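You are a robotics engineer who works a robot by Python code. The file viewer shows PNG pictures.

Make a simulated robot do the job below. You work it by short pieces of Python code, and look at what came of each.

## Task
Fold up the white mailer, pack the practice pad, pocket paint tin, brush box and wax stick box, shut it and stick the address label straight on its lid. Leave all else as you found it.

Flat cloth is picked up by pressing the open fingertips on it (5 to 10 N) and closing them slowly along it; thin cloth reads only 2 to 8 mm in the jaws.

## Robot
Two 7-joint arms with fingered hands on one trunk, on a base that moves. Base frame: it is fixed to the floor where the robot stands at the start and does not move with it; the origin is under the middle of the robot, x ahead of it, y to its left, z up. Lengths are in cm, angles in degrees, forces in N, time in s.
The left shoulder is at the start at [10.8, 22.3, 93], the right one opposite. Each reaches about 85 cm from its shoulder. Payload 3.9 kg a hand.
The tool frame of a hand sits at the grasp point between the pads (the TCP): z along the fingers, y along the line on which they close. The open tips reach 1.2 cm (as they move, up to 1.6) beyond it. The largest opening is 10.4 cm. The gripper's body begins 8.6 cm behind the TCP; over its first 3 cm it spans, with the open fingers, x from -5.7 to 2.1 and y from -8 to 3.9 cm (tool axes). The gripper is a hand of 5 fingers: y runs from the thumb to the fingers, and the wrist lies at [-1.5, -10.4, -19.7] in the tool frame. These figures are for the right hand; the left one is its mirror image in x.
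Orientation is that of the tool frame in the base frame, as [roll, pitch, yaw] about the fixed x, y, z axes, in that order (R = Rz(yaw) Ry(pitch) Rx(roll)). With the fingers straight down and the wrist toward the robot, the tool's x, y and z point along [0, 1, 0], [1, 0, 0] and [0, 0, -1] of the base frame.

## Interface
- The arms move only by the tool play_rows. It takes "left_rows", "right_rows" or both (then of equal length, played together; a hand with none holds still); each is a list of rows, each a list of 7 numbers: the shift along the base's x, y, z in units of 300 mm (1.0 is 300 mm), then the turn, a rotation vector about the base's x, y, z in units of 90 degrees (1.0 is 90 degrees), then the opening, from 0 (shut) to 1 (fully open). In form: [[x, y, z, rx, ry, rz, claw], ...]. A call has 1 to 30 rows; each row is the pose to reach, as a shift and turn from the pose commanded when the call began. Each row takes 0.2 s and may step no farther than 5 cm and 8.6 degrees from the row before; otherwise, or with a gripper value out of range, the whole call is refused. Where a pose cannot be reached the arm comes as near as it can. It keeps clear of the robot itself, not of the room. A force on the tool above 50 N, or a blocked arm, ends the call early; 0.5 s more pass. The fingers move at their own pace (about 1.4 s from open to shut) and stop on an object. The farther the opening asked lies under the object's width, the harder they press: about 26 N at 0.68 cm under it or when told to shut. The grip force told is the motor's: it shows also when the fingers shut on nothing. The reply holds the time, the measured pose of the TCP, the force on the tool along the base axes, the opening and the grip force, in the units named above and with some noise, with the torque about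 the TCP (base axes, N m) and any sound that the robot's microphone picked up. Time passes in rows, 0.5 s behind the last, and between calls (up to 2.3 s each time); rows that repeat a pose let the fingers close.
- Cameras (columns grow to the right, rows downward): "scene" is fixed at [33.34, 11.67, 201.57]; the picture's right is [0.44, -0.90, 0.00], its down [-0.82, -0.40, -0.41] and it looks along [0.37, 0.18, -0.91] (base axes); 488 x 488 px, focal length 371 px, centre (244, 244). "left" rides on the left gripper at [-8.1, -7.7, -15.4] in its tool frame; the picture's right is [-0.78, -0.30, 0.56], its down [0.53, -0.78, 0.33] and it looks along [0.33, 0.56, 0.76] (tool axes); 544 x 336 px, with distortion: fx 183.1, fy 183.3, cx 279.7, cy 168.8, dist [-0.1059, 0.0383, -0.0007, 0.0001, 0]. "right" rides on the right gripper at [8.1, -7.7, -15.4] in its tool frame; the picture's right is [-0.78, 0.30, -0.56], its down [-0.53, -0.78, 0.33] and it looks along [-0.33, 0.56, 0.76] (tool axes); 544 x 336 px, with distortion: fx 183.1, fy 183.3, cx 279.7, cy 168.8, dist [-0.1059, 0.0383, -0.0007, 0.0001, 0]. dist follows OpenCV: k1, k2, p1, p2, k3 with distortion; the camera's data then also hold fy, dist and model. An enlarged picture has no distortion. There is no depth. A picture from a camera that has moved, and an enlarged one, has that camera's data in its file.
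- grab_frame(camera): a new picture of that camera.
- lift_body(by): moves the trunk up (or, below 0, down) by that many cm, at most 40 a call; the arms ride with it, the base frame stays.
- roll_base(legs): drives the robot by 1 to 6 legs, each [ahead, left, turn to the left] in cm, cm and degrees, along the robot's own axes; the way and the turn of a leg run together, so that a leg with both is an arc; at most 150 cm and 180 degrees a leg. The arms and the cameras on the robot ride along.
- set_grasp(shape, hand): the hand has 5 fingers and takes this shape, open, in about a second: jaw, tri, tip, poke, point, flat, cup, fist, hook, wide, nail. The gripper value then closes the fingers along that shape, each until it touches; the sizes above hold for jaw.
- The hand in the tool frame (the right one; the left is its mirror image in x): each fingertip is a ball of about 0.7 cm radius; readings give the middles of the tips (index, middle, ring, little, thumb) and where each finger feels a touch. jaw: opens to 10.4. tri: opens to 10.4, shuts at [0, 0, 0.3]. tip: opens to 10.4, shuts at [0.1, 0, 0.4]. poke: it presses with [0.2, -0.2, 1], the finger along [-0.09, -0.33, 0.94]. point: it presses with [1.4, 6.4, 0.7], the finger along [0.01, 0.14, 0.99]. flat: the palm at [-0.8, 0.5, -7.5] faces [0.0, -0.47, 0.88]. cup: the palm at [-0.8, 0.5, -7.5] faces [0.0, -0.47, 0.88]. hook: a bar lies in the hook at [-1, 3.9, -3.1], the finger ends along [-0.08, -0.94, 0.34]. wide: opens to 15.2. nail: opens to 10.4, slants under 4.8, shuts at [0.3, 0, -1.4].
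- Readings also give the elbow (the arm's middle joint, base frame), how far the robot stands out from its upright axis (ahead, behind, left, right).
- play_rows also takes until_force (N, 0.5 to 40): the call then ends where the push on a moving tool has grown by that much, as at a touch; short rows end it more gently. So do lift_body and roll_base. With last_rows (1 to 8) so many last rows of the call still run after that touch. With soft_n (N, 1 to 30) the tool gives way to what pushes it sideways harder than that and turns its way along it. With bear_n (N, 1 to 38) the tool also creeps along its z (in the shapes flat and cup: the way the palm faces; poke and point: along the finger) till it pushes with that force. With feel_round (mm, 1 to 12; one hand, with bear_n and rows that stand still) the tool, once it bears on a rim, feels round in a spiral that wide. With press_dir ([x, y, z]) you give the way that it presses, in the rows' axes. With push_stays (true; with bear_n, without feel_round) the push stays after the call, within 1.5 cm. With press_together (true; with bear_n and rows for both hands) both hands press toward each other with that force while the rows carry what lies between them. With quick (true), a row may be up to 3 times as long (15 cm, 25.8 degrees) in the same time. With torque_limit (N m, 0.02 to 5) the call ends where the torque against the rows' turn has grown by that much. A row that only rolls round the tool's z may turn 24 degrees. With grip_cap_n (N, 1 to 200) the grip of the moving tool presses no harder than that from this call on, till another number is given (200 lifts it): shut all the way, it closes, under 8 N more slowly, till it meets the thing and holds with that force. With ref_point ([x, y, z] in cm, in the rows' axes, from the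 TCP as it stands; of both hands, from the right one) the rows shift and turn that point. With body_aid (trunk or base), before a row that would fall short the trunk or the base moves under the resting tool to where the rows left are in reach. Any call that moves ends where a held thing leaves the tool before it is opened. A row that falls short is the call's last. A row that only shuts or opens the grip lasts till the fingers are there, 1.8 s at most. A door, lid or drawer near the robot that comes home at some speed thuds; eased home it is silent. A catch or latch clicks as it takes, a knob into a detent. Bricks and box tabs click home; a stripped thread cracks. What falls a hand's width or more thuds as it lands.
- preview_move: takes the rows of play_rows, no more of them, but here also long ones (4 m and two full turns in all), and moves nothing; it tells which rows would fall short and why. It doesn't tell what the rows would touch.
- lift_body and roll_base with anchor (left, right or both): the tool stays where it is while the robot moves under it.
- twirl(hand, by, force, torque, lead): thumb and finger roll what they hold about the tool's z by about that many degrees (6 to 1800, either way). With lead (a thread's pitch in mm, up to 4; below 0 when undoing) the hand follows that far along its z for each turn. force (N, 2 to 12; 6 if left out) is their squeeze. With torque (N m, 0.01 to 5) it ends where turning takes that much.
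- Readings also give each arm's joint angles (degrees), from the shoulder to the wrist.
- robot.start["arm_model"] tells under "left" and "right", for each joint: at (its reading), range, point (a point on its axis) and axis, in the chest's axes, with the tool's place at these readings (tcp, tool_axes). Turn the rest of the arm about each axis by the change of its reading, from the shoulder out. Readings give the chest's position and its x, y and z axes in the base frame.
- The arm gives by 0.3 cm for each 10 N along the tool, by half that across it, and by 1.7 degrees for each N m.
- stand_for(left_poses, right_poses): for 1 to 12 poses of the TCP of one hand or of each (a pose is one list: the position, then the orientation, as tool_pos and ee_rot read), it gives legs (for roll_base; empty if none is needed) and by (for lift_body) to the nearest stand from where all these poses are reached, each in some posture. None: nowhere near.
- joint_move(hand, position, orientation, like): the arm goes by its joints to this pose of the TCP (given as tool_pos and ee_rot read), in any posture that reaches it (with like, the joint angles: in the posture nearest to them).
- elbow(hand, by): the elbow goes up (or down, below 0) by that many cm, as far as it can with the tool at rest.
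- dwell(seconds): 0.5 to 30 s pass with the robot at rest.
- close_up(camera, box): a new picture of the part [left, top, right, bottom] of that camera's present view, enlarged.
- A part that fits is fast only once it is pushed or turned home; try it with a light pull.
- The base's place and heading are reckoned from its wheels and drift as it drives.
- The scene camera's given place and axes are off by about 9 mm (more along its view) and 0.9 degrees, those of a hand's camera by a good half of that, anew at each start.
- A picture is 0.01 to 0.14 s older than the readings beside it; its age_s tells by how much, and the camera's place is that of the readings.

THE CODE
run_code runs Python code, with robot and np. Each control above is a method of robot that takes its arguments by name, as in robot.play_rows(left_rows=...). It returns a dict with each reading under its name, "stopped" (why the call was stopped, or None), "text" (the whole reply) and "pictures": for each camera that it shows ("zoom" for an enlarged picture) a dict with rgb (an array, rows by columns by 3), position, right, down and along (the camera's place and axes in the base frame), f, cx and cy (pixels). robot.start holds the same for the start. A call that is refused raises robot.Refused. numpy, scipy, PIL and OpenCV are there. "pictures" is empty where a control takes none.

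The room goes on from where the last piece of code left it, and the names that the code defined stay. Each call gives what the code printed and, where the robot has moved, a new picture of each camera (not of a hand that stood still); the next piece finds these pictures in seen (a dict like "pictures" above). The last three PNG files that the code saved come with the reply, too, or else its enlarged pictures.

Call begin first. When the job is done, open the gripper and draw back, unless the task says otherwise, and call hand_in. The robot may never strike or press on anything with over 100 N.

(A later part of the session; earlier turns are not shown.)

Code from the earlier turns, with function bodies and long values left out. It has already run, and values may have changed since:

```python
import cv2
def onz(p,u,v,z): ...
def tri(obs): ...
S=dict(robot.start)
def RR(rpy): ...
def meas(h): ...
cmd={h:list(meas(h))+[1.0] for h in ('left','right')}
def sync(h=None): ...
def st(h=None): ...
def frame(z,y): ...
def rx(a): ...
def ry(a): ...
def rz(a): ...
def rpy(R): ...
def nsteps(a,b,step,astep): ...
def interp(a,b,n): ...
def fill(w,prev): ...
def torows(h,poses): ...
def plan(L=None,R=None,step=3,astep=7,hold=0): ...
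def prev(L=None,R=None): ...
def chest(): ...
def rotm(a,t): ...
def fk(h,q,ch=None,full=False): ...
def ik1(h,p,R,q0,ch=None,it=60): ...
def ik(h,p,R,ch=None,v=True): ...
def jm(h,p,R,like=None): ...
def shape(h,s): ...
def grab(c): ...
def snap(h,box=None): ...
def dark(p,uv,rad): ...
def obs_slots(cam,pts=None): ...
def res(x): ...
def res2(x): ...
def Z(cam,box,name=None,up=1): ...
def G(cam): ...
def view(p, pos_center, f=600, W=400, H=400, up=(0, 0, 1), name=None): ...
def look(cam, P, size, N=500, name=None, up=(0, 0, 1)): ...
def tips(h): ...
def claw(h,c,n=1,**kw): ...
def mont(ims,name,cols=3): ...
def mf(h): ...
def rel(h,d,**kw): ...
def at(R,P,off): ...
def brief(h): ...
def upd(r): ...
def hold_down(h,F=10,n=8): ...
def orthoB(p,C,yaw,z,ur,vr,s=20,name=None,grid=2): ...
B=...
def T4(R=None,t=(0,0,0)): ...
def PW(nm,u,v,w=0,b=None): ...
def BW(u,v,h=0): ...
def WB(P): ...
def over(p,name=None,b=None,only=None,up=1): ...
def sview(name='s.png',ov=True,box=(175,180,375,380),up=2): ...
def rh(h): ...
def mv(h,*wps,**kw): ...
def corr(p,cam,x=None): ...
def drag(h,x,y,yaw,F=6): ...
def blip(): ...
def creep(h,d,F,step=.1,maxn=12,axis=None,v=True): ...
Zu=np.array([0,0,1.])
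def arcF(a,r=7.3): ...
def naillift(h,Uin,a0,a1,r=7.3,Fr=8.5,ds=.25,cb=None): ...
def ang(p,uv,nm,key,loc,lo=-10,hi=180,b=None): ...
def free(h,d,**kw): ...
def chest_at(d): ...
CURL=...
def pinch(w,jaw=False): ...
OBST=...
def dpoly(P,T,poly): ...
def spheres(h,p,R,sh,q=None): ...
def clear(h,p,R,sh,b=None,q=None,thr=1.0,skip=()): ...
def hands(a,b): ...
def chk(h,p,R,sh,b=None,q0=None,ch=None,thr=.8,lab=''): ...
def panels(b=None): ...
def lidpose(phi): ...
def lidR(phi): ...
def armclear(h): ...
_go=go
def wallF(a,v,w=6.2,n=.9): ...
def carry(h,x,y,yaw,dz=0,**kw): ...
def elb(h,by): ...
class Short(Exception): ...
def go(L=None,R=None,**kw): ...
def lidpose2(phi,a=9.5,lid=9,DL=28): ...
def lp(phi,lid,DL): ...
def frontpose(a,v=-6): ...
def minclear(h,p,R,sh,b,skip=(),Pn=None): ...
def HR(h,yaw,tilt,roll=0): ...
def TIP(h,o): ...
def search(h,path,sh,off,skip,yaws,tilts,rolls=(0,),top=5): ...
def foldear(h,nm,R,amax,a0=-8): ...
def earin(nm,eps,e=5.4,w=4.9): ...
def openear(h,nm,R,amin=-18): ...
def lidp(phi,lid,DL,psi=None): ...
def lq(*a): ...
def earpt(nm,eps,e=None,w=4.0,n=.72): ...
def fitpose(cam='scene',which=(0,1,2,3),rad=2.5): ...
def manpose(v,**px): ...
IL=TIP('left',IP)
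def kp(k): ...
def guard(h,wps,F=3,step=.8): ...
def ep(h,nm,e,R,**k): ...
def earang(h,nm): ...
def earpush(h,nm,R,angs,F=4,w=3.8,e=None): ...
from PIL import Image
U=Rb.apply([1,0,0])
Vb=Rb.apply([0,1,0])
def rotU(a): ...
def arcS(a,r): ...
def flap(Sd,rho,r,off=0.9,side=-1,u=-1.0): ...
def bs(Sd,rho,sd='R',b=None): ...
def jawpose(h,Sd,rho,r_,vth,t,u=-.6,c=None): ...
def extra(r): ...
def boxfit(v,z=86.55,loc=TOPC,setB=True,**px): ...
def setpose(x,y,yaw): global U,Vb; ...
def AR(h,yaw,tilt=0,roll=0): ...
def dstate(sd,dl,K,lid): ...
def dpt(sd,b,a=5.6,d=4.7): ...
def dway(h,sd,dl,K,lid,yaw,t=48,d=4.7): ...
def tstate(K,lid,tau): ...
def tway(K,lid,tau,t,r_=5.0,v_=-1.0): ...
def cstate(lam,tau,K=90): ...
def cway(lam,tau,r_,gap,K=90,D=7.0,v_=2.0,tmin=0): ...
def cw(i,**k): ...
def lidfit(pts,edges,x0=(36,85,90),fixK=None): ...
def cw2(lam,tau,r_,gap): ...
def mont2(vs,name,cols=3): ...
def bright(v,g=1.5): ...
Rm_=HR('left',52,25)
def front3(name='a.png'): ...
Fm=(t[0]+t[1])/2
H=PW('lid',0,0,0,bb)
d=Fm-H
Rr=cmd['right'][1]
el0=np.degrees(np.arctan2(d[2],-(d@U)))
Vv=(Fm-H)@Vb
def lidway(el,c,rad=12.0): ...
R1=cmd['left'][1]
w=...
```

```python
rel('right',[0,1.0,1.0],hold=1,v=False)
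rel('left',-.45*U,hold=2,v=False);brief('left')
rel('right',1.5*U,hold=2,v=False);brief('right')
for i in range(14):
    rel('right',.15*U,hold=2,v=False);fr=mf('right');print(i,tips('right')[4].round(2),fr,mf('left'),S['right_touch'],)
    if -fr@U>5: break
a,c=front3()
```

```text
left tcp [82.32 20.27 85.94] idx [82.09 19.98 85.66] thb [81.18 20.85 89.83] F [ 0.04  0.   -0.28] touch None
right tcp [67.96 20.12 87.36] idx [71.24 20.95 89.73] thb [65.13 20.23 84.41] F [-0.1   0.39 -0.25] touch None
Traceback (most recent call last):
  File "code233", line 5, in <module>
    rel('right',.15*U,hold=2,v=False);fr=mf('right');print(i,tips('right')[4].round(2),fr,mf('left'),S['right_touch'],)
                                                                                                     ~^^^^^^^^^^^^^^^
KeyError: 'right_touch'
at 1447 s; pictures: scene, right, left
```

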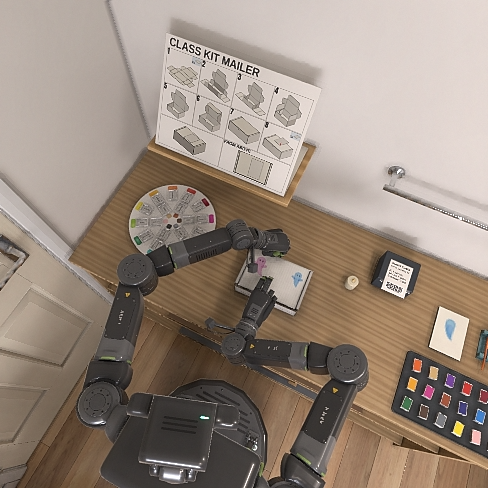

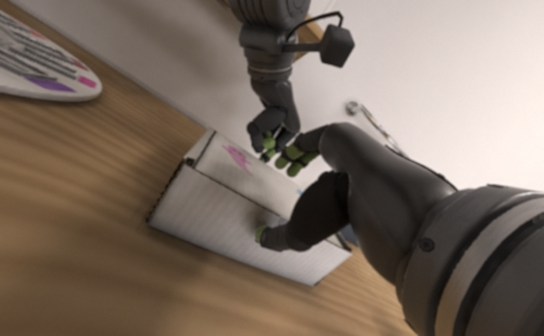

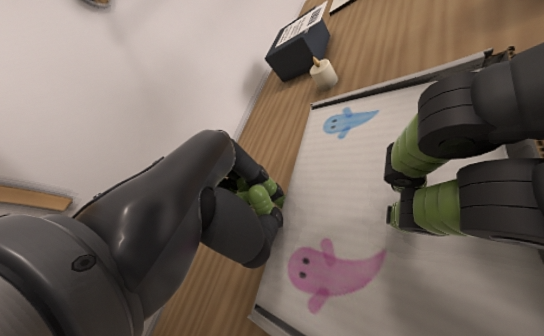

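```python
for i in range(14):
    rel('right',.15*U,hold=2,v=False);fr=mf('right');print(i,tips('right')[4].round(2),fr,mf('left'),S.get('right_touch'))
    if -fr@U>4: break
a,c=front3()
```

```text
0 [65.47 20.28 84.41] [0.4  0.26 0.04] [-0.06  0.29 -0.04] None
1 [65.57 20.24 84.46] [-0.14  0.09 -0.44] [-0.77  0.2  -0.54] None
2 [65.58 20.41 84.36] [ 0.1  -0.49  0.43] [-0.18 -0.14  0.05] None
3 [65.78 20.23 84.36] [-0.07  0.25  0.15] [-0.32  0.04 -0.11] None
4 [65.99 20.16 84.3 ] [-0.19  0.   -0.36] [ 0.33 -0.19  0.25] None
5 [66.36 20.25 84.36] [-0.62  0.42 -0.2 ] [ 0.55 -0.25  0.12] [None, None, None, None, [-0.08, -3.56, 0.82]]
6 [66.39 20.24 84.31] [-1.6   0.06  0.59] [ 0.55 -0.1  -0.02] [None, None, None, None, [0.03, -3.64, 0.7]]
7 [66.47 20.3  84.33] [-1.95 -0.11 -0.27] [ 1.02 -0.15 -0.29] [None, None, None, None, [0.1, -3.55, 0.73]]
8 [66.76 20.17 84.54] [-3.47  0.28  0.15] [ 2.28 -0.29 -0.44] [None, None, None, None, [0.06, -3.63, 0.69]]
9 [66.67 20.15 84.41] [-3.85  0.74  0.64] [ 3.42 -0.18 -0.03] [None, None, None, None, [0.02, -3.58, 0.72]]
10 [66.73 20.21 84.35] [-5.94  0.24  1.47] [ 5.13 -0.45 -0.03] [None, None, None, None, [-0.03, -3.69, 0.68]]
at 1457 s; pictures: scene, right, a.png
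```

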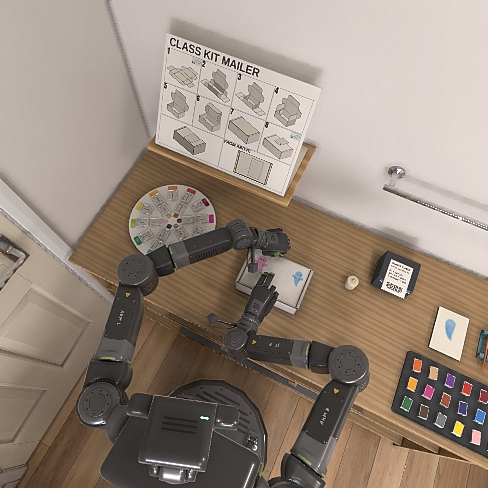

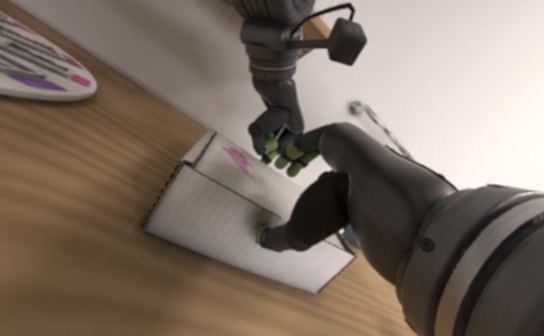

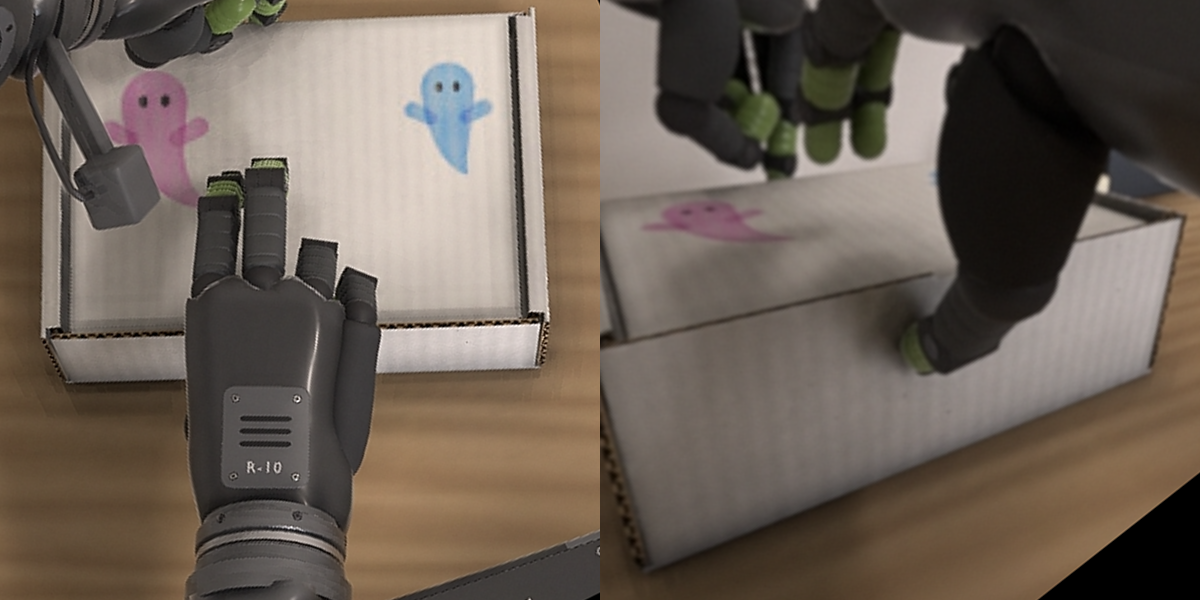

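```python
_go(R=[(cmd['right'][0]-2.0*U,None,None)],step=.3,hold=1,v=False)
r=go(L=w,step=2,hold=1,v=False);brief('left')
p,R,_=cmd['right']
r=go(R=[(p+np.array([-2,0,4]),R),(p+np.array([-5,-14,12]),R)],step=2.5,hold=1,v=False);brief('right')
v1=look('scene',BW(0,0,7),32,800,'a.png',up=(1,0,0))
```

```text
left tcp [77.36 36.78 89.67] idx [77.25 36.42 89.38] thb [75.65 38.13 93.13] F [ 0.6  0.5 -0.3] touch None
['right hand out of reach, approached as far as the arm can: row 9 (row 9: joint 4 at its end (1 is at the shoulder); short by 0.7 cm and 0.0 degrees)', "right joints allow a turn about the tool's z of: [10.0, 0.0]"]
Traceback (most recent call last):
  File "code235", line 4, in <module>
    r=go(R=[(p+np.array([-2,0,4]),R),(p+np.array([-5,-14,12]),R)],step=2.5,hold=1,v=False);brief('right')
  File "code63", line 14, in go
    blip();raise Short(r['stopped'])
           ^^^^^^^^^^^^^^^^^^^^^^^^^
Short: None
at 1465 s; pictures: scene, right, left
```

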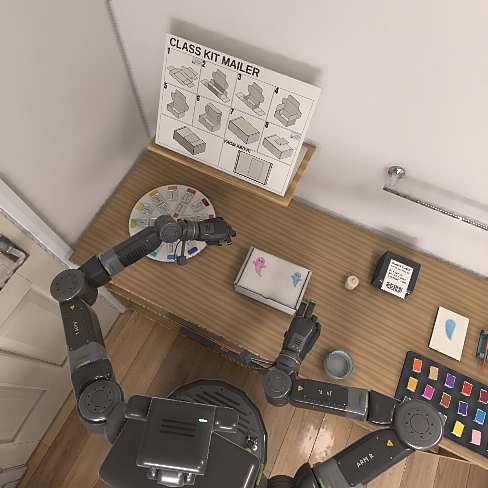

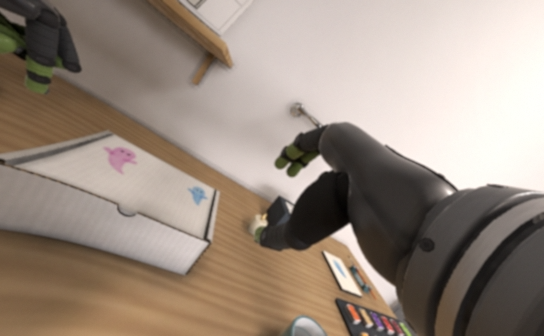

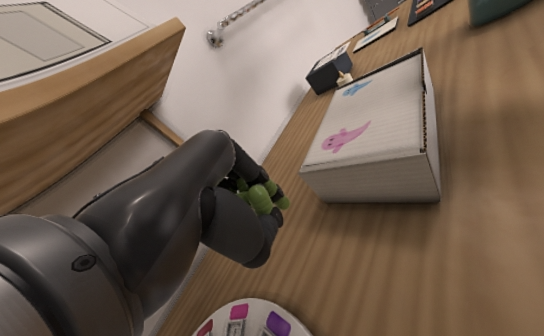

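```python
v1=look('scene',BW(0,0,7),30,650,up=(1,0,0));v2=look('left',BW(0,0,6),28,650)
Image.fromarray(np.hstack([np.asarray(x['rgb']).astype(np.uint8) for x in (v1,v2)])).save('a.png')
v3=look('scene',(91,-17.7,86.6),26,650,up=(1,0,0));v4=look('right',(91,-17.7,86),30,650)
Image.fromarray(np.hstack([np.asarray(x['rgb']).astype(np.uint8) for x in (v3,v4)])).save('b.png')
z=Z('scene',[225,95,315,195]);Image.fromarray(np.asarray(z['rgb']).astype(np.uint8)).save('c.png')
```

```text
at 1465 s; pictures: a.png, b.png, c.png
```

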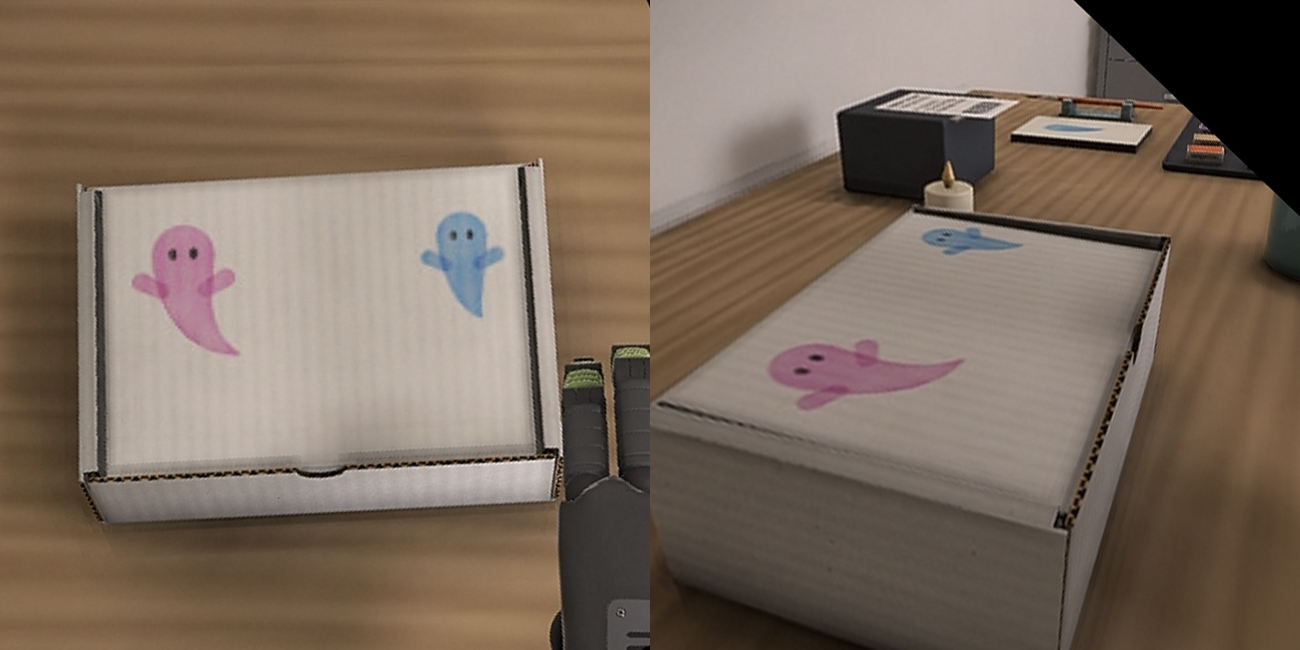

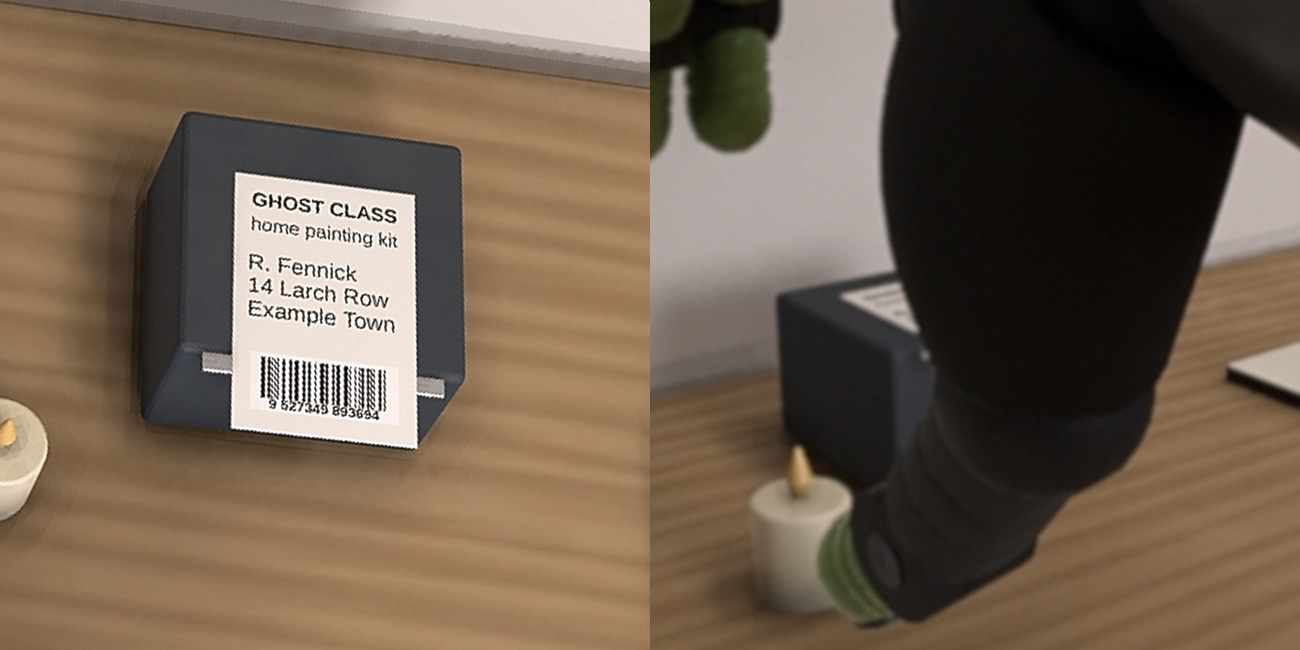

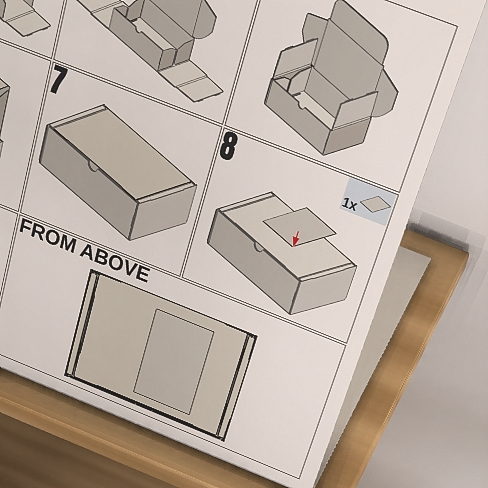

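```python
Hm=cv2.getPerspectiveTransform(np.float32([(92,270),(256,336),(223,440),(65,375)]),np.float32([(7.25,10.65),(7.25,-10.65),(-7.25,-10.65),(-7.25,10.65)]))
q=cv2.perspectiveTransform(np.float32([[(156,309),(215,332),(190,415),(134,391)]]),Hm)[0];print(q.round(2),q.mean(0))
L0=np.array([onz(v3,*px,86.6) for px in [(235,172),(414,196),(417,448),(230,428)]]);print(L0.round(2))
print([onz(v3,*px,86.5).round(2) for px in [(203,352),(203,370),(444,380),(443,397),(186,343),(463,375),(188,112),(461,148)]])
OUTC={'LB':(7.25,10.45),'RB':(7.25,-10.45),'LF':(-7.25,10.45),'RF':(-7.25,-10.45)}
boxfit(v1,loc=OUTC,LB=(81,184),RB=(540,158),LF=(82,480),RF=(560,453))
print(fk('right',S['right_joint angles'],full=True)[2].round(1));print(S['right_joint angles'],S['trunk travel left (down, up)'])
print([ (j['range']) for j in robot.start['arm_model']['right']['joints']] if 'joints' in robot.start['arm_model']['right'] else robot.start['arm_model']['right'])
```

```text
[[ 5.65  1.84]
 [ 5.75 -5.81]
 [-5.79 -5.83]
 [-5.66  1.71]] [-0.01 -2.02]
[[ 97.45 -13.93  86.6 ]
 [ 97.34 -21.48  86.6 ]
 [ 86.04 -21.46  86.6 ]
 [ 86.07 -13.87  86.6 ]]
[array([ 89.27, -12.76,  86.5 ]), array([ 88.49, -12.77,  86.5 ]), array([ 89.19, -22.65,  86.5 ]), array([ 88.43, -22.6 ,  86.5 ]), array([ 89.58, -12.06,  86.5 ]), array([ 89.5 , -23.45,  86.5 ]), array([100.02, -11.95,  86.5 ]), array([ 99.93, -23.57,  86.5 ])]
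[74.46 18.88  2.16] [ 0.02 -0.35  0.01  0.39  0.04 -0.4  -0.07  0.36]
[[ 20.6   2.2 108.4]
 [ 20.6  -4.8 108.4]
 [ 28.2 -10.8 110.1]
 [ 47.  -23.5 113.5]
 [ 46.6 -13.9 111.3]
 [ 41.6   5.5 106.6]
 [ 47.    5.3 105.6]]
[109.3, 38.3, -107.1, 144.0, 12.1, -102.9, 106.4] [-20.5, 18.7]
{'at': [142.12, 18.04, -63.53, 103.92, -88.86, 115.28, -95.01], 'range': [[-66.0, 170.0], [-23.0, 147.0], [-147.0, 147.0], [2.0, 144.0], [-164.0, 164.0], [-115.0, 115.0], [-172.0, 172.0]], 'point': [[3.75, -15.49, -0.02], [3.75, -22.44, -0.03], [9.48, -25.49, 7.36], [22.46, -30.91, 25.58], [20.42, -22.39, 30.16], [13.88, -3.88, 36.28], [18.52, -3.87, 33.32]], 'axis': [[0.0005, -1.0, -0.0014], [0.7909, 0.0012, -0.612], [0.5821, -0.3103, 0.7516], [-0.7922, -0.4248, 0.4381], [-0.3179, 0.9001, 0.2979], [-0.5366, 0.0882, -0.8392], [0.8426, 0.0015, -0.5386]], 'slides': [False, False, False, False, False, False, False], 'tcp': [30.55, -2.34, 21.44], 'tool_axes': [[-0.0008, 1.0, 0.0015], [0.9372, 0.0002, 0.3488], [0.3488, 0.0017, -0.9372]]}
at 1465 s; pictures: none, as the robot has not moved
```

```python
B.update(F=89.5,lid=91,tuck=90,DL=89,DR=89)
OBST['prn']=('box',89.2,100,-23.6,-11.8,79,86.5)
print(CURL)
for yaw in (0,6):
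  for t in (55,62):
    for x in (85.3,86.8):
        R=AR('right',yaw,t);p=at(R,(x,-17.75,86.6),[0,0,.35])
        q=chk('right',p,R,pinch(3),thr=1.5,lab=f'{yaw} {t}');print('      elbow',fk('right',q,full=True)[2][3].round())
for t in (60,70,75):
    R=HR('right',0,t);p=at(R,BW(-4.5,-1.7,9),[0,0,.35]);q=chk('right',p,R,pinch(0),thr=1.5,lab=f'{t}');print('      elbow',fk('right',q,full=True)[2][3].round())
```

```text
[((-1, 3, -4.8), 1, 'p2'), ((-2.8, 2.8, -5.2), 1, 'p3'), ((-4.5, 2.2, -5.8), 1, 'p4'), ((-0.9, -0.4, -4.7), 0.65, 't2'), ((-1, 0.9, -4), 0.7, 'd2'), ((-2.5, -0.7, -5.5), 0.65, 't3'), ((-3.6, -0.8, -6.2), 0.6, 't4')]
0 55 right [ 85.  -17.8  86.8] [ 68  59 -83  87 -46 -36 126] err 0.0 m 46 [(2.5, 'wrist', 'cup'), (2.7, 'I', 'prn')]
      elbow [ 37. -32. 100.]
0 55 right [ 86.5 -17.8  86.8] [ 68  56 -82  83 -47 -34 126] err 0.0 m 46 [(1.6, 'I', 'prn'), (2.9, 'T', 'prn')]
      elbow [ 38. -31.  99.]
0 62 right [ 85.  -17.8  86.8] [ 64  57 -82  84 -60 -41 137] err 0.0 m 35 [(1.1, 'wrist', 'cup'), (2.3, 'cam', 'cup'), (2.9, 'I', 'prn')]
      elbow [ 37. -31.  98.]
0 62 right [ 86.5 -17.8  86.8] [ 64  55 -80  80 -61 -39 138] err 0.0 m 34 [(1.8, 'I', 'prn'), (1.8, 'wrist', 'cup'), (2.7, 'T', 'prn')]
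      elbow [ 38. -30.  98.]
6 55 right [ 85.  -17.8  86.8] [ 63  59 -76  84 -59 -26 135] err 0.0 m 37 [(2.7, 'I', 'prn')]
      elbow [ 36. -32.  99.]
6 55 right [ 86.5 -17.8  86.8] [ 63  57 -73  80 -60 -24 136] err 0.0 m 36 [(1.6, 'I', 'prn'), (2.9, 'T', 'prn')]
      elbow [ 37. -31.  98.]
6 62 right [ 85.  -17.8  86.8] [ 62  58 -78  81 -73 -34 149] err 0.0 m 23 [(1.7, 'cam', 'cup'), (2.9, 'I', 'prn')]
      elbow [ 36. -31.  98.]
6 62 right [ 86.5 -17.8  86.8] [ 62  55 -77  77 -75 -33 150] err 0.0 m 22 [(1.8, 'I', 'prn'), (2.7, 'T', 'prn')]
      elbow [ 37. -31.  97.]
60 right [69.7 17.  88.5] [ 59  23 -87 113 -44 -86  88] err 0.0 m 29 [(0.0, 'ti', 'F'), (0.6, 'ti', 'lid'), (0.6, 'ti', 'tuck'), (0.8, 'T', 'lid')]
      elbow [ 45. -16.  89.]
70 right [69.7 17.  88.4] [ 53  22 -86 108 -60 -82  93] err 0.0 m 33 [(-0.6, 'ti', 'F'), (0.1, 'ti', 'lid'), (0.1, 'ti', 'tuck'), (0.7, 'T', 'lid')]
      elbow [ 43. -15.  87.]
75 right [69.7 17.  88.4] [ 51  22 -86 104 -67 -81  96] err 0.0 m 34 [(-0.8, 'ti', 'F'), (-0.4, 'wrist', 'table'), (-0.2, 'ti', 'lid'), (-0.2, 'ti', 'tuck'), (0.7, 'T', 'lid'), (0.8, 'fore', 'table')]
      elbow [ 42. -15.  86.]
at 1465 s; pictures: none, as the robot has not moved
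```

```python
sync('right');st('right')
Rp=AR('right',0,58)
w=[(np.array([68,-2,99.]),AR('right',0,45),.49),(np.array([78,-14,97.]),AR('right',0,52),.4),(np.array([81,-17.75,93.]),Rp,.3)]
q=None
for p,R,_ in w: q=chk('right',p,R,pinch(4),thr=2,q0=q)
r=go(R=w,step=2.5,hold=2,v=False);st('right');print(armclear('right'))
vr1=look('right',(88,-17.7,86.6),20,650);vs=look('scene',(88,-17.7,86.6),26,650,up=(1,0,0))
Image.fromarray(np.hstack([np.asarray(x['rgb']).astype(np.uint8) for x in (vr1,vs)])).save('a.png')
```

```text
right p [63.02, 6.64, 98.93] r [137.4, 0.0, 88.5] F [0.4, 0.3, 0.2] w 6.57 g 0.1 j [109, 38, -107, 144, 12, -103, 106]
 right [68. -2. 99.] [ 94  61 -93 138   2 -77  91] err 0.0 m 6 []
 right [ 78. -14.  97.] [ 80  70 -84 114 -15 -44  99] err 0.0 m 30 []
 right [ 81.  -17.8  93. ] [ 62  67 -71 101 -39 -37 115] err 0.0 m 43 []
right p [80.88, -17.66, 93.23] r [121.9, -0.2, 90.0] F [-0.6, 0.0, -1.1] w 3.08 g 0.1 j [94, 68, -111, 103, -40, -46, 130]
((6.3, 'cup'), array([ 35., -34., 107.]))
at 1469 s; pictures: scene, right, a.png
```

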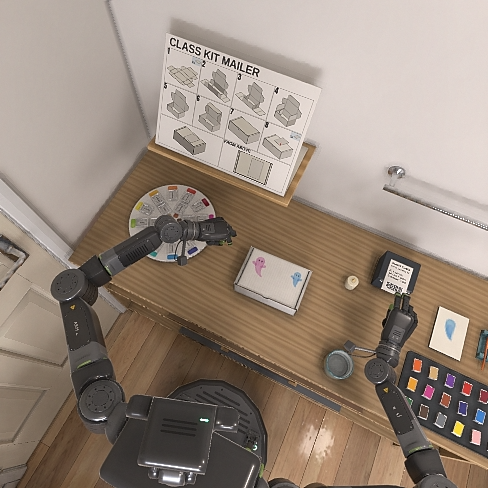

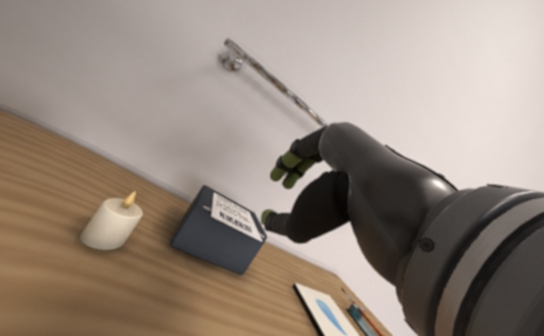

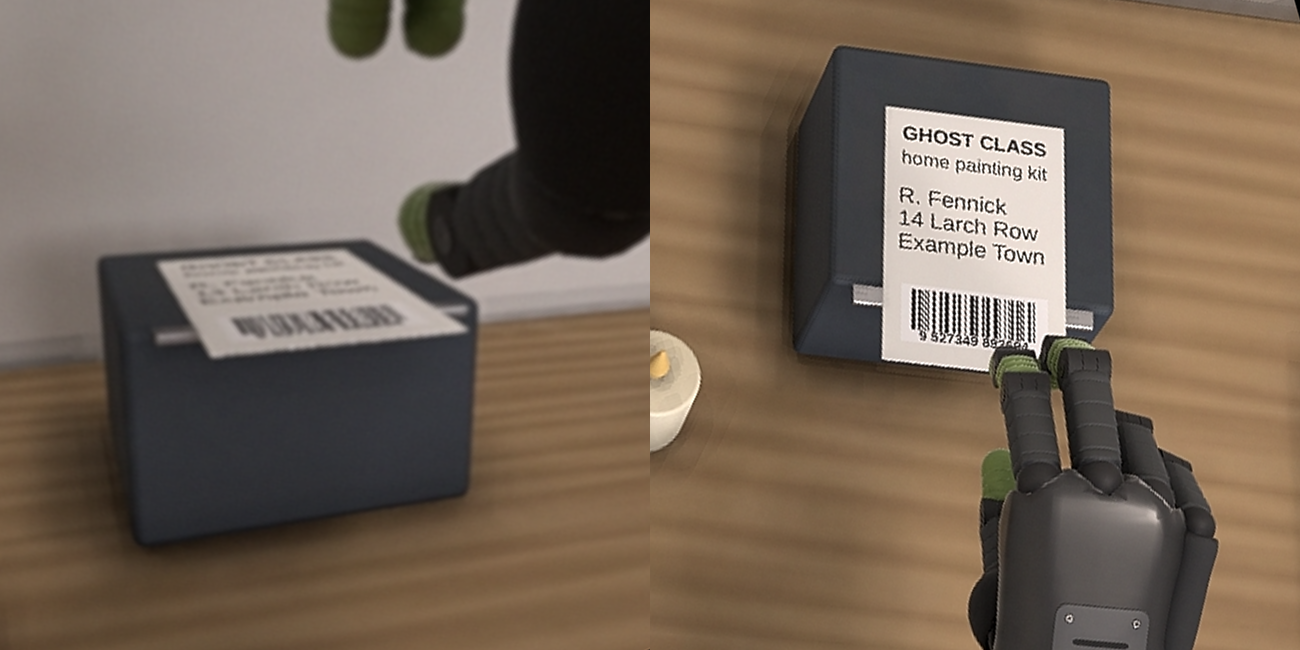

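```python
for n,a_,b_ in (('FL',(158,261),(235,172)),('FR',(342,248),(414,196)),('NL',(211,358),(230,428)),('NR',(468,333),(417,448))):
    try: print(n,tri(vr1,a_,v3,b_))
    except Exception as e: print(e);break
    print('   onz',onz(vr1,*a_,86.6).round(2))
```

```text
tri() takes 1 positional argument but 4 were given
at 1469 s; pictures: none, as the robot has not moved
```

```python
for n,a_,b_ in (('FL',(158,261),(235,172)),('FR',(342,248),(414,196)),('NL',(211,358),(230,428)),('NR',(468,333),(417,448))):
    P,e=tri([(vr1,*a_),(v3,*b_)]);print(n,P.round(2),e,'onz',onz(vr1,*a_,86.6).round(2))
r=go(R=[(np.array([84.3,-17.7,91.]),Rp,.3),(np.array([84.6,-17.7,88.3]),Rp,.3)],step=1.2,hold=2,v=False);brief('right');print(armclear('right'))
vr2=look('right',(88,-17.7,86.6),16,650);vs=look('scene',(76,-15,86.6),44,650,up=(1,0,0))
Image.fromarray(np.hstack([np.asarray(x['rgb']).astype(np.uint8) for x in (vr2,vs)])).save('a.png')
```

```text
FL [ 97.34 -13.89  86.79] [0.0, 0.0] onz [ 98.15 -13.98  86.6 ]
FR [ 97.22 -21.43  86.81] [0.02, 0.02] onz [ 98.12 -21.76  86.6 ]
NL [ 86.06 -13.82  86.62] [0.04, 0.04] onz [ 86.11 -13.79  86.6 ]
NR [ 86.03 -21.52  86.56] [0.05, 0.05] onz [ 85.92 -21.52  86.6 ]
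ARM NEAR right ((2.8, 'cup'), array([ 39., -32., 105.]))
right tcp [ 84.38 -17.74  88.75] idx [ 85.86 -16.89  90.36] thb [ 83.31 -17.69  86.55] F [-0.21  0.18 -0.14] touch None
((2.8, 'cup'), array([ 39., -32., 105.]))
at 1471 s; pictures: scene, right, a.png
```

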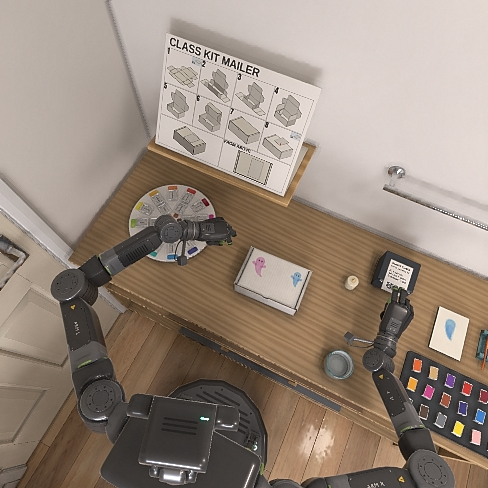

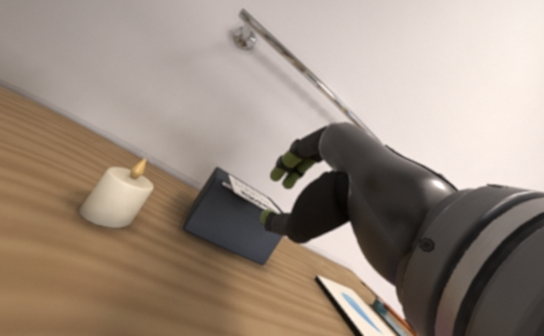

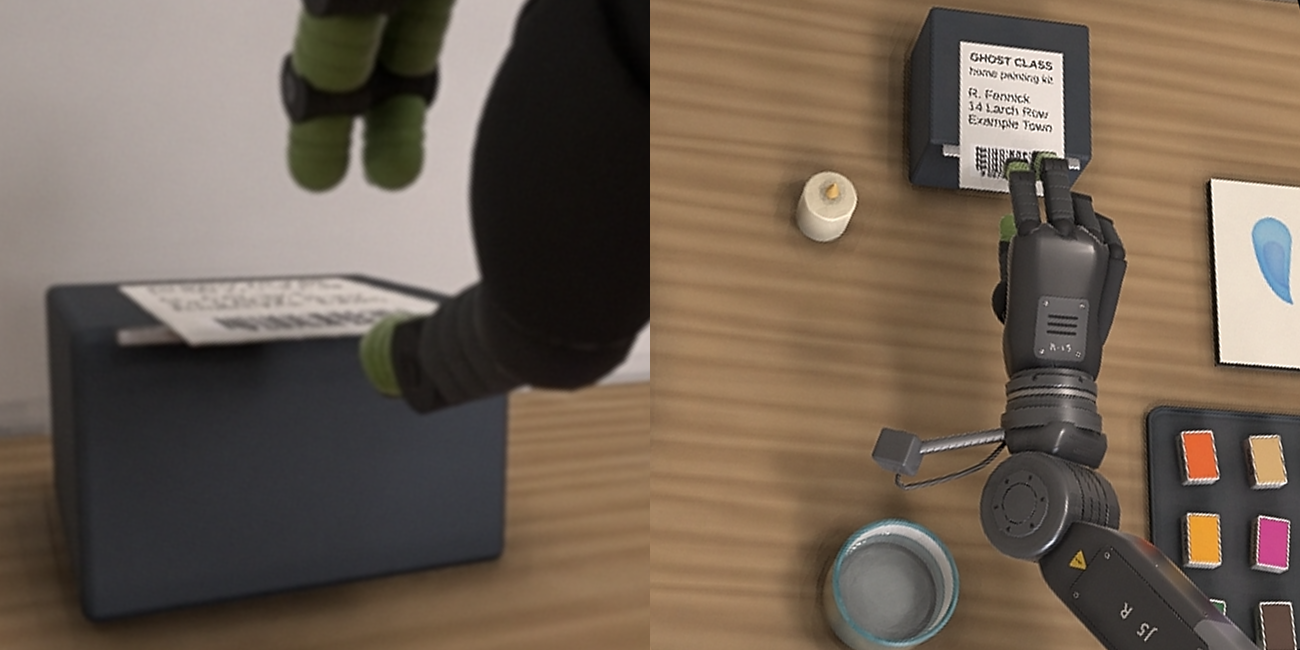

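```python
for n,a_,a1,b_ in (('FL',(119,285),(158,261),(235,172)),('NL',(191,346),(211,358),(230,428))):
    P,e=tri([(vr2,*a_),(v3,*b_)]);print(n,P.round(2),e, tri([(vr2,*a_),(vr1,*a1)]))
Pg=np.array([87.2,-17.67,86.62]);pg=at(Rp,Pg,[0,0,.35])
r=go(R=[(np.array([85.6,-17.67,86.9]),Rp,.3)],step=.6,hold=1,v=False);brief('right')
guard('right',[(pg,Rp,.3)],F=2.5,step=.4)
_go(R=[(pg,Rp,.3)],hold=3,v=False);brief('right');print(pg,tips('right').round(2))
vr3=look('right',(87.2,-17.7,86.6),12,650);vs=look('scene',(88,-17.7,86.6),22,650,up=(1,0,0))
Image.fromarray(np.hstack([np.asarray(x['rgb']).astype(np.uint8) for x in (vr3,vs)])).save('a.png')
```

```text
FL [ 97.37 -13.97  86.73] [0.07, 0.07] (array([ 97.54, -13.98,  86.73]), [0.07, 0.07])
NL [ 86.04 -13.89  86.64] [0.04, 0.04] (array([ 85.7 , -13.78,  86.73]), [0.07, 0.07])
ARM NEAR right ((2.5, 'cup'), array([ 40., -31., 104.]))
right tcp [ 85.64 -17.71  87.13] idx [ 87.13 -16.86  88.74] thb [ 84.56 -17.65  84.94] F [-0.3 -0.2 -0.1] touch None
ARM NEAR right ((2.9, 'cup'), array([ 41., -30., 104.]))
right tcp [ 86.88 -17.69  87.02] idx [ 88.37 -16.85  88.63] thb [ 85.8  -17.63  84.83] F [-1.4  0.1  0.1] touch None
right tcp [ 86.86 -17.72  87.01] idx [ 88.35 -16.87  88.62] thb [ 85.78 -17.67  84.82] F [-0.01  0.14  0.23] touch None
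[ 86.9  -17.67  86.81] [[ 88.35 -16.87  88.62]
 [ 88.41 -18.6   88.72]
 [ 81.84 -20.24  89.32]
 [ 81.16 -21.45  89.64]
 [ 85.78 -17.67  84.82]]
at 1474 s; pictures: scene, right, a.png
```

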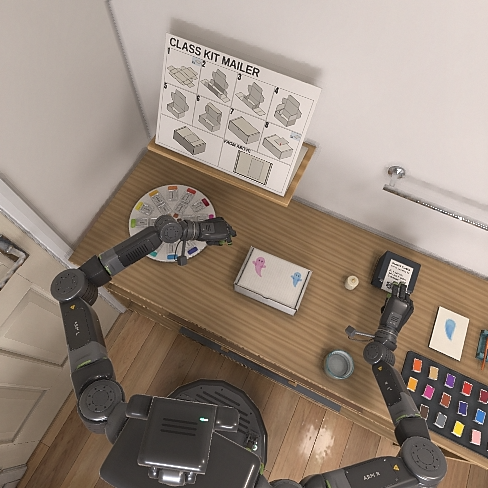

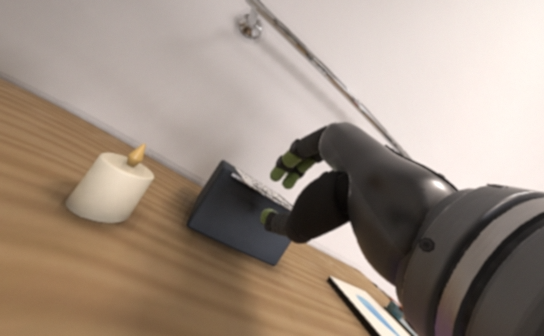

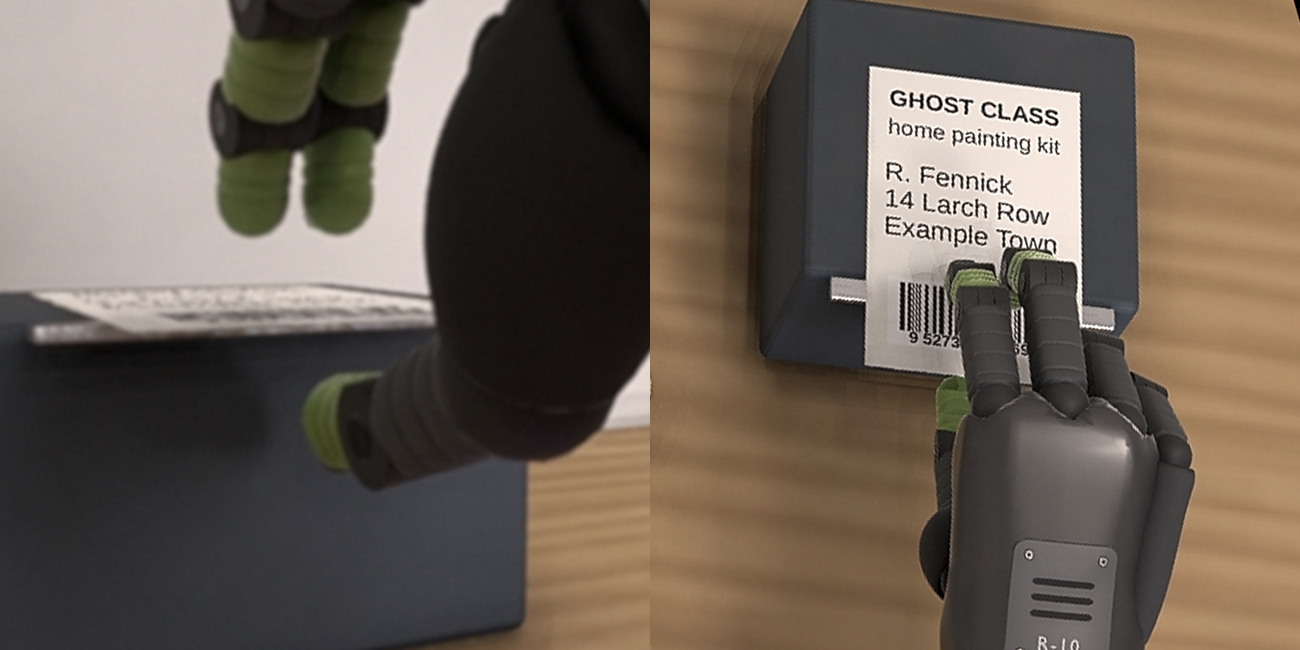

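```python
rel('right',[.3,0,-.1],hold=1,v=False)
r=_go(R=[(None,None,.12)],hold=2,v=False,grip_cap_n=7);brief('right')
r=_go(R=[(None,None,0.)],hold=5,v=False,grip_cap_n=7);brief('right');st('right');print(extra(r))
vr3=look('right',(87.2,-17.7,86.6),14,650);vs=look('scene',(90,-17.7,86.6),22,650,up=(1,0,0))
Image.fromarray(np.hstack([np.asarray(x['rgb']).astype(np.uint8) for x in (vr3,vs)])).save('a.png')
```

```text
right tcp [ 87.09 -17.57  86.82] idx [ 88.1  -16.61  87.68] thb [ 86.64 -17.55  85.51] F [ 0.02 -0.07 -0.07] touch None
right tcp [ 87.07 -17.57  86.84] idx [ 87.66 -16.74  87.11] thb [ 86.85 -17.63  85.81] F [-0.09  0.17  0.64] touch [[0.74, 0.1, 0.65], [-0.53, 0.3, 1.01], None, None, [0.04, -0.81, -0.83]]
right p [87.07, -17.57, 86.84] r [121.8, -0.2, 90.1] F [0.5, 0.4, 0.3] w 0.24 g 6.8 j [87, 54, -111, 82, -49, -46, 144]
[]
at 1479 s; pictures: scene, right, a.png
```

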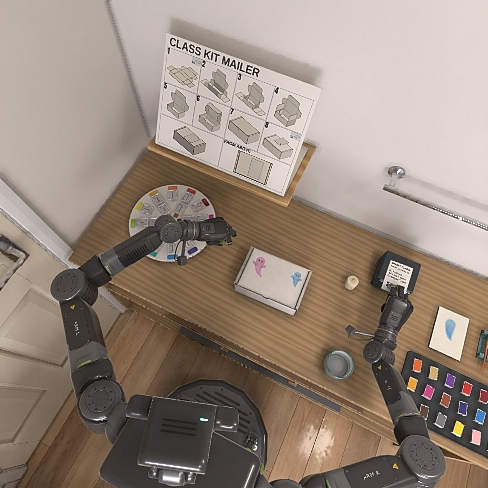

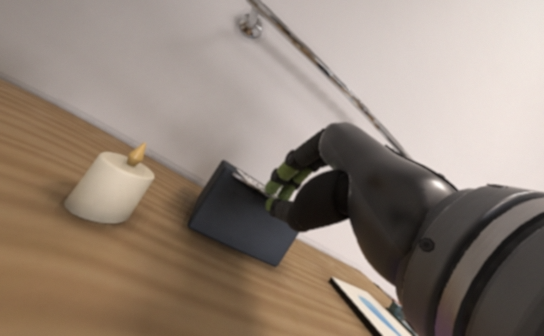

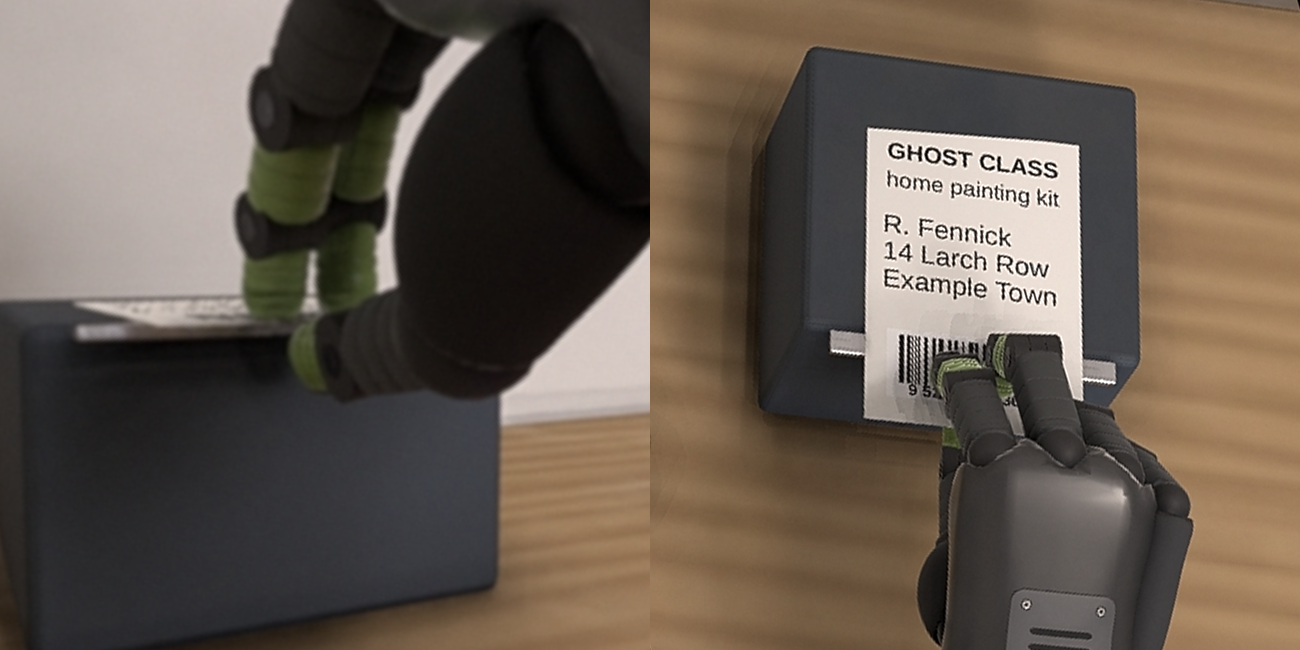

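```python
for i in range(4):
    r=_go(R=[(cmd['right'][0]+np.array([-.03,0,.25]),None,None)],step=.25,hold=2,v=False);brief('right');print(S['right_width'],r['stopped'],[x for x in extra(r) if 'heard' in x])
    if np.linalg.norm(mf('right'))>4 or r['stopped']: break
def lab2(P,s=16,name='a.png'):
    vr=look('right',P,s,650);vs=look('scene',np.array(P)+[3,0,0],22,650,up=(1,0,0))
    Image.fromarray(np.hstack([np.asarray(x['rgb']).astype(np.uint8) for x in (vr,vs)])).save(name);return vr,vs
vr,vs=lab2((88,-17.7,87))
```

```text
right tcp [ 87.07 -17.68  87.1 ] idx [ 87.66 -16.85  87.37] thb [ 86.83 -17.68  86.27] F [0.55 0.31 0.88] touch [[0.82, 0.11, 0.67], [-0.53, 0.33, 0.98], None, None, [0.01, -0.71, -0.8]]
0.3 None []
right tcp [ 87.07 -17.71  87.26] idx [ 87.66 -16.88  87.53] thb [ 86.83 -17.71  86.43] F [ 0.04 -0.17  0.99] touch [[0.8, 0.17, 0.55], [-0.61, 0.18, 0.9], None, None, [0.03, -0.66, -0.69]]
0.31 None []
right tcp [ 87.11 -17.62  87.58] idx [ 87.7  -16.79  87.85] thb [ 86.87 -17.62  86.75] F [ 0.02 -0.58  0.37] touch [[0.77, 0.1, 0.61], [-0.68, 0.13, 0.76], None, None, [0.05, -0.69, -0.7]]
0.3 None []
right tcp [ 87.16 -17.68  87.82] idx [ 87.75 -16.85  88.09] thb [ 86.92 -17.68  86.99] F [0.07 0.35 0.86] touch [[0.8, -0.01, 0.6], [-0.88, 0.1, 0.66], None, None, [0.04, -0.62, -0.6]]
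0.21 None []
at 1483 s; pictures: scene, right, a.png
```

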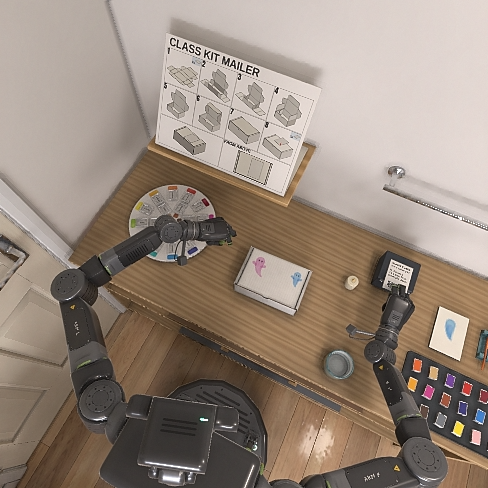

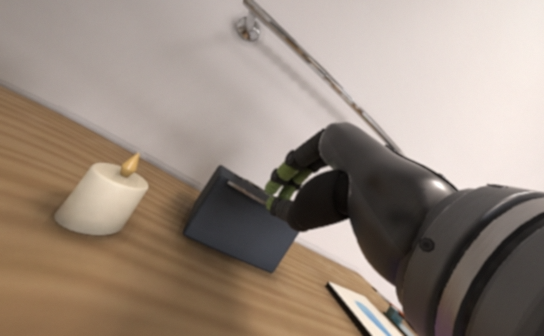

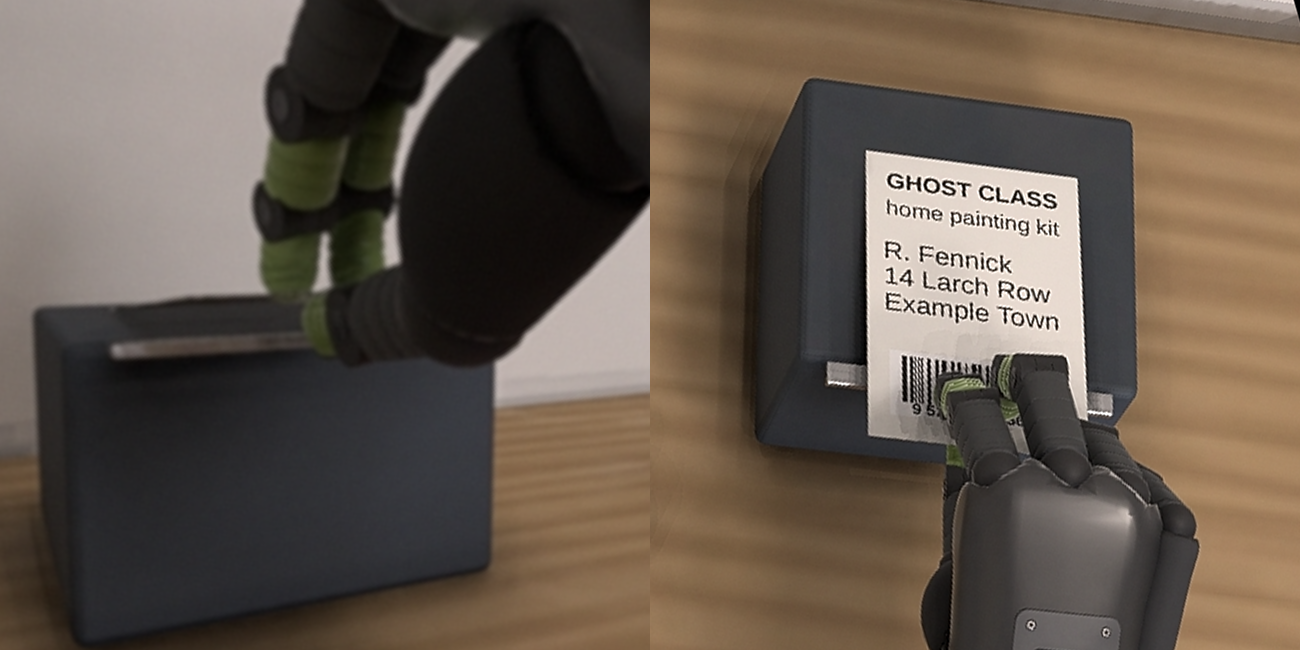

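```python
p0=cmd['right'][0].copy()
for dz,dx in ((1,.1),(2,.3),(3.2,.6),(4.5,.8),(6.5,.8)):
    r=_go(R=[(p0+np.array([dx,0,dz]),None,None)],step=.35,hold=2,v=False);brief('right');print(S['right_width'],r['stopped'],[x for x in extra(r) if 'heard' in x])
    if np.linalg.norm(mf('right'))>4 or r['stopped']: break
vr,vs=lab2(meas('right')[0]+[3,0,-2],20)
```

```text
right tcp [ 87.19 -17.7   88.97] idx [ 87.63 -16.87  89.29] thb [ 86.89 -17.67  88.15] F [-0.01  0.    0.77] touch [[0.82, 0.07, 0.47], [-0.89, -0.03, 0.54], None, None, [-0.04, -0.33, -0.15]]
0.21 None []
right tcp [ 87.5  -17.76  89.82] idx [ 87.95 -16.82  89.91] thb [ 87.2  -17.73  89.  ] F [-0.37  0.39  0.34] touch [[0.73, -0.19, 0.48], [-1.04, -0.02, 0.5], None, None, [0.0, -0.3, 0.1]]
0.05 None []
right tcp [ 87.57 -17.61  91.04] idx [ 88.02 -16.67  91.13] thb [ 87.27 -17.77  90.25] F [-0.67  0.11  0.36] touch [[0.84, -0.26, 0.39], [-1.03, 0.02, 0.45], None, None, [-0.01, -0.17, 0.04]]
0.04 None []
right tcp [ 87.72 -17.59  92.42] idx [ 88.17 -16.65  92.51] thb [ 87.5 -17.7  91.7] F [-0.5  -0.58 -0.43] touch [[0.83, -0.25, 0.31], [-1.06, -0.04, 0.49], None, None, [0.03, -0.21, 0.2]]
0.01 None []
right tcp [ 87.66 -17.76  94.38] idx [ 88.04 -16.92  94.48] thb [ 87.44 -17.87  93.66] F [ 0.   -0.2  -0.09] touch [[0.87, -0.18, 0.3], [-0.99, 0.09, 0.48], None, None, [0.05, -0.15, 0.22]]
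0.0 None []
at 1489 s; pictures: scene, right, a.png
```

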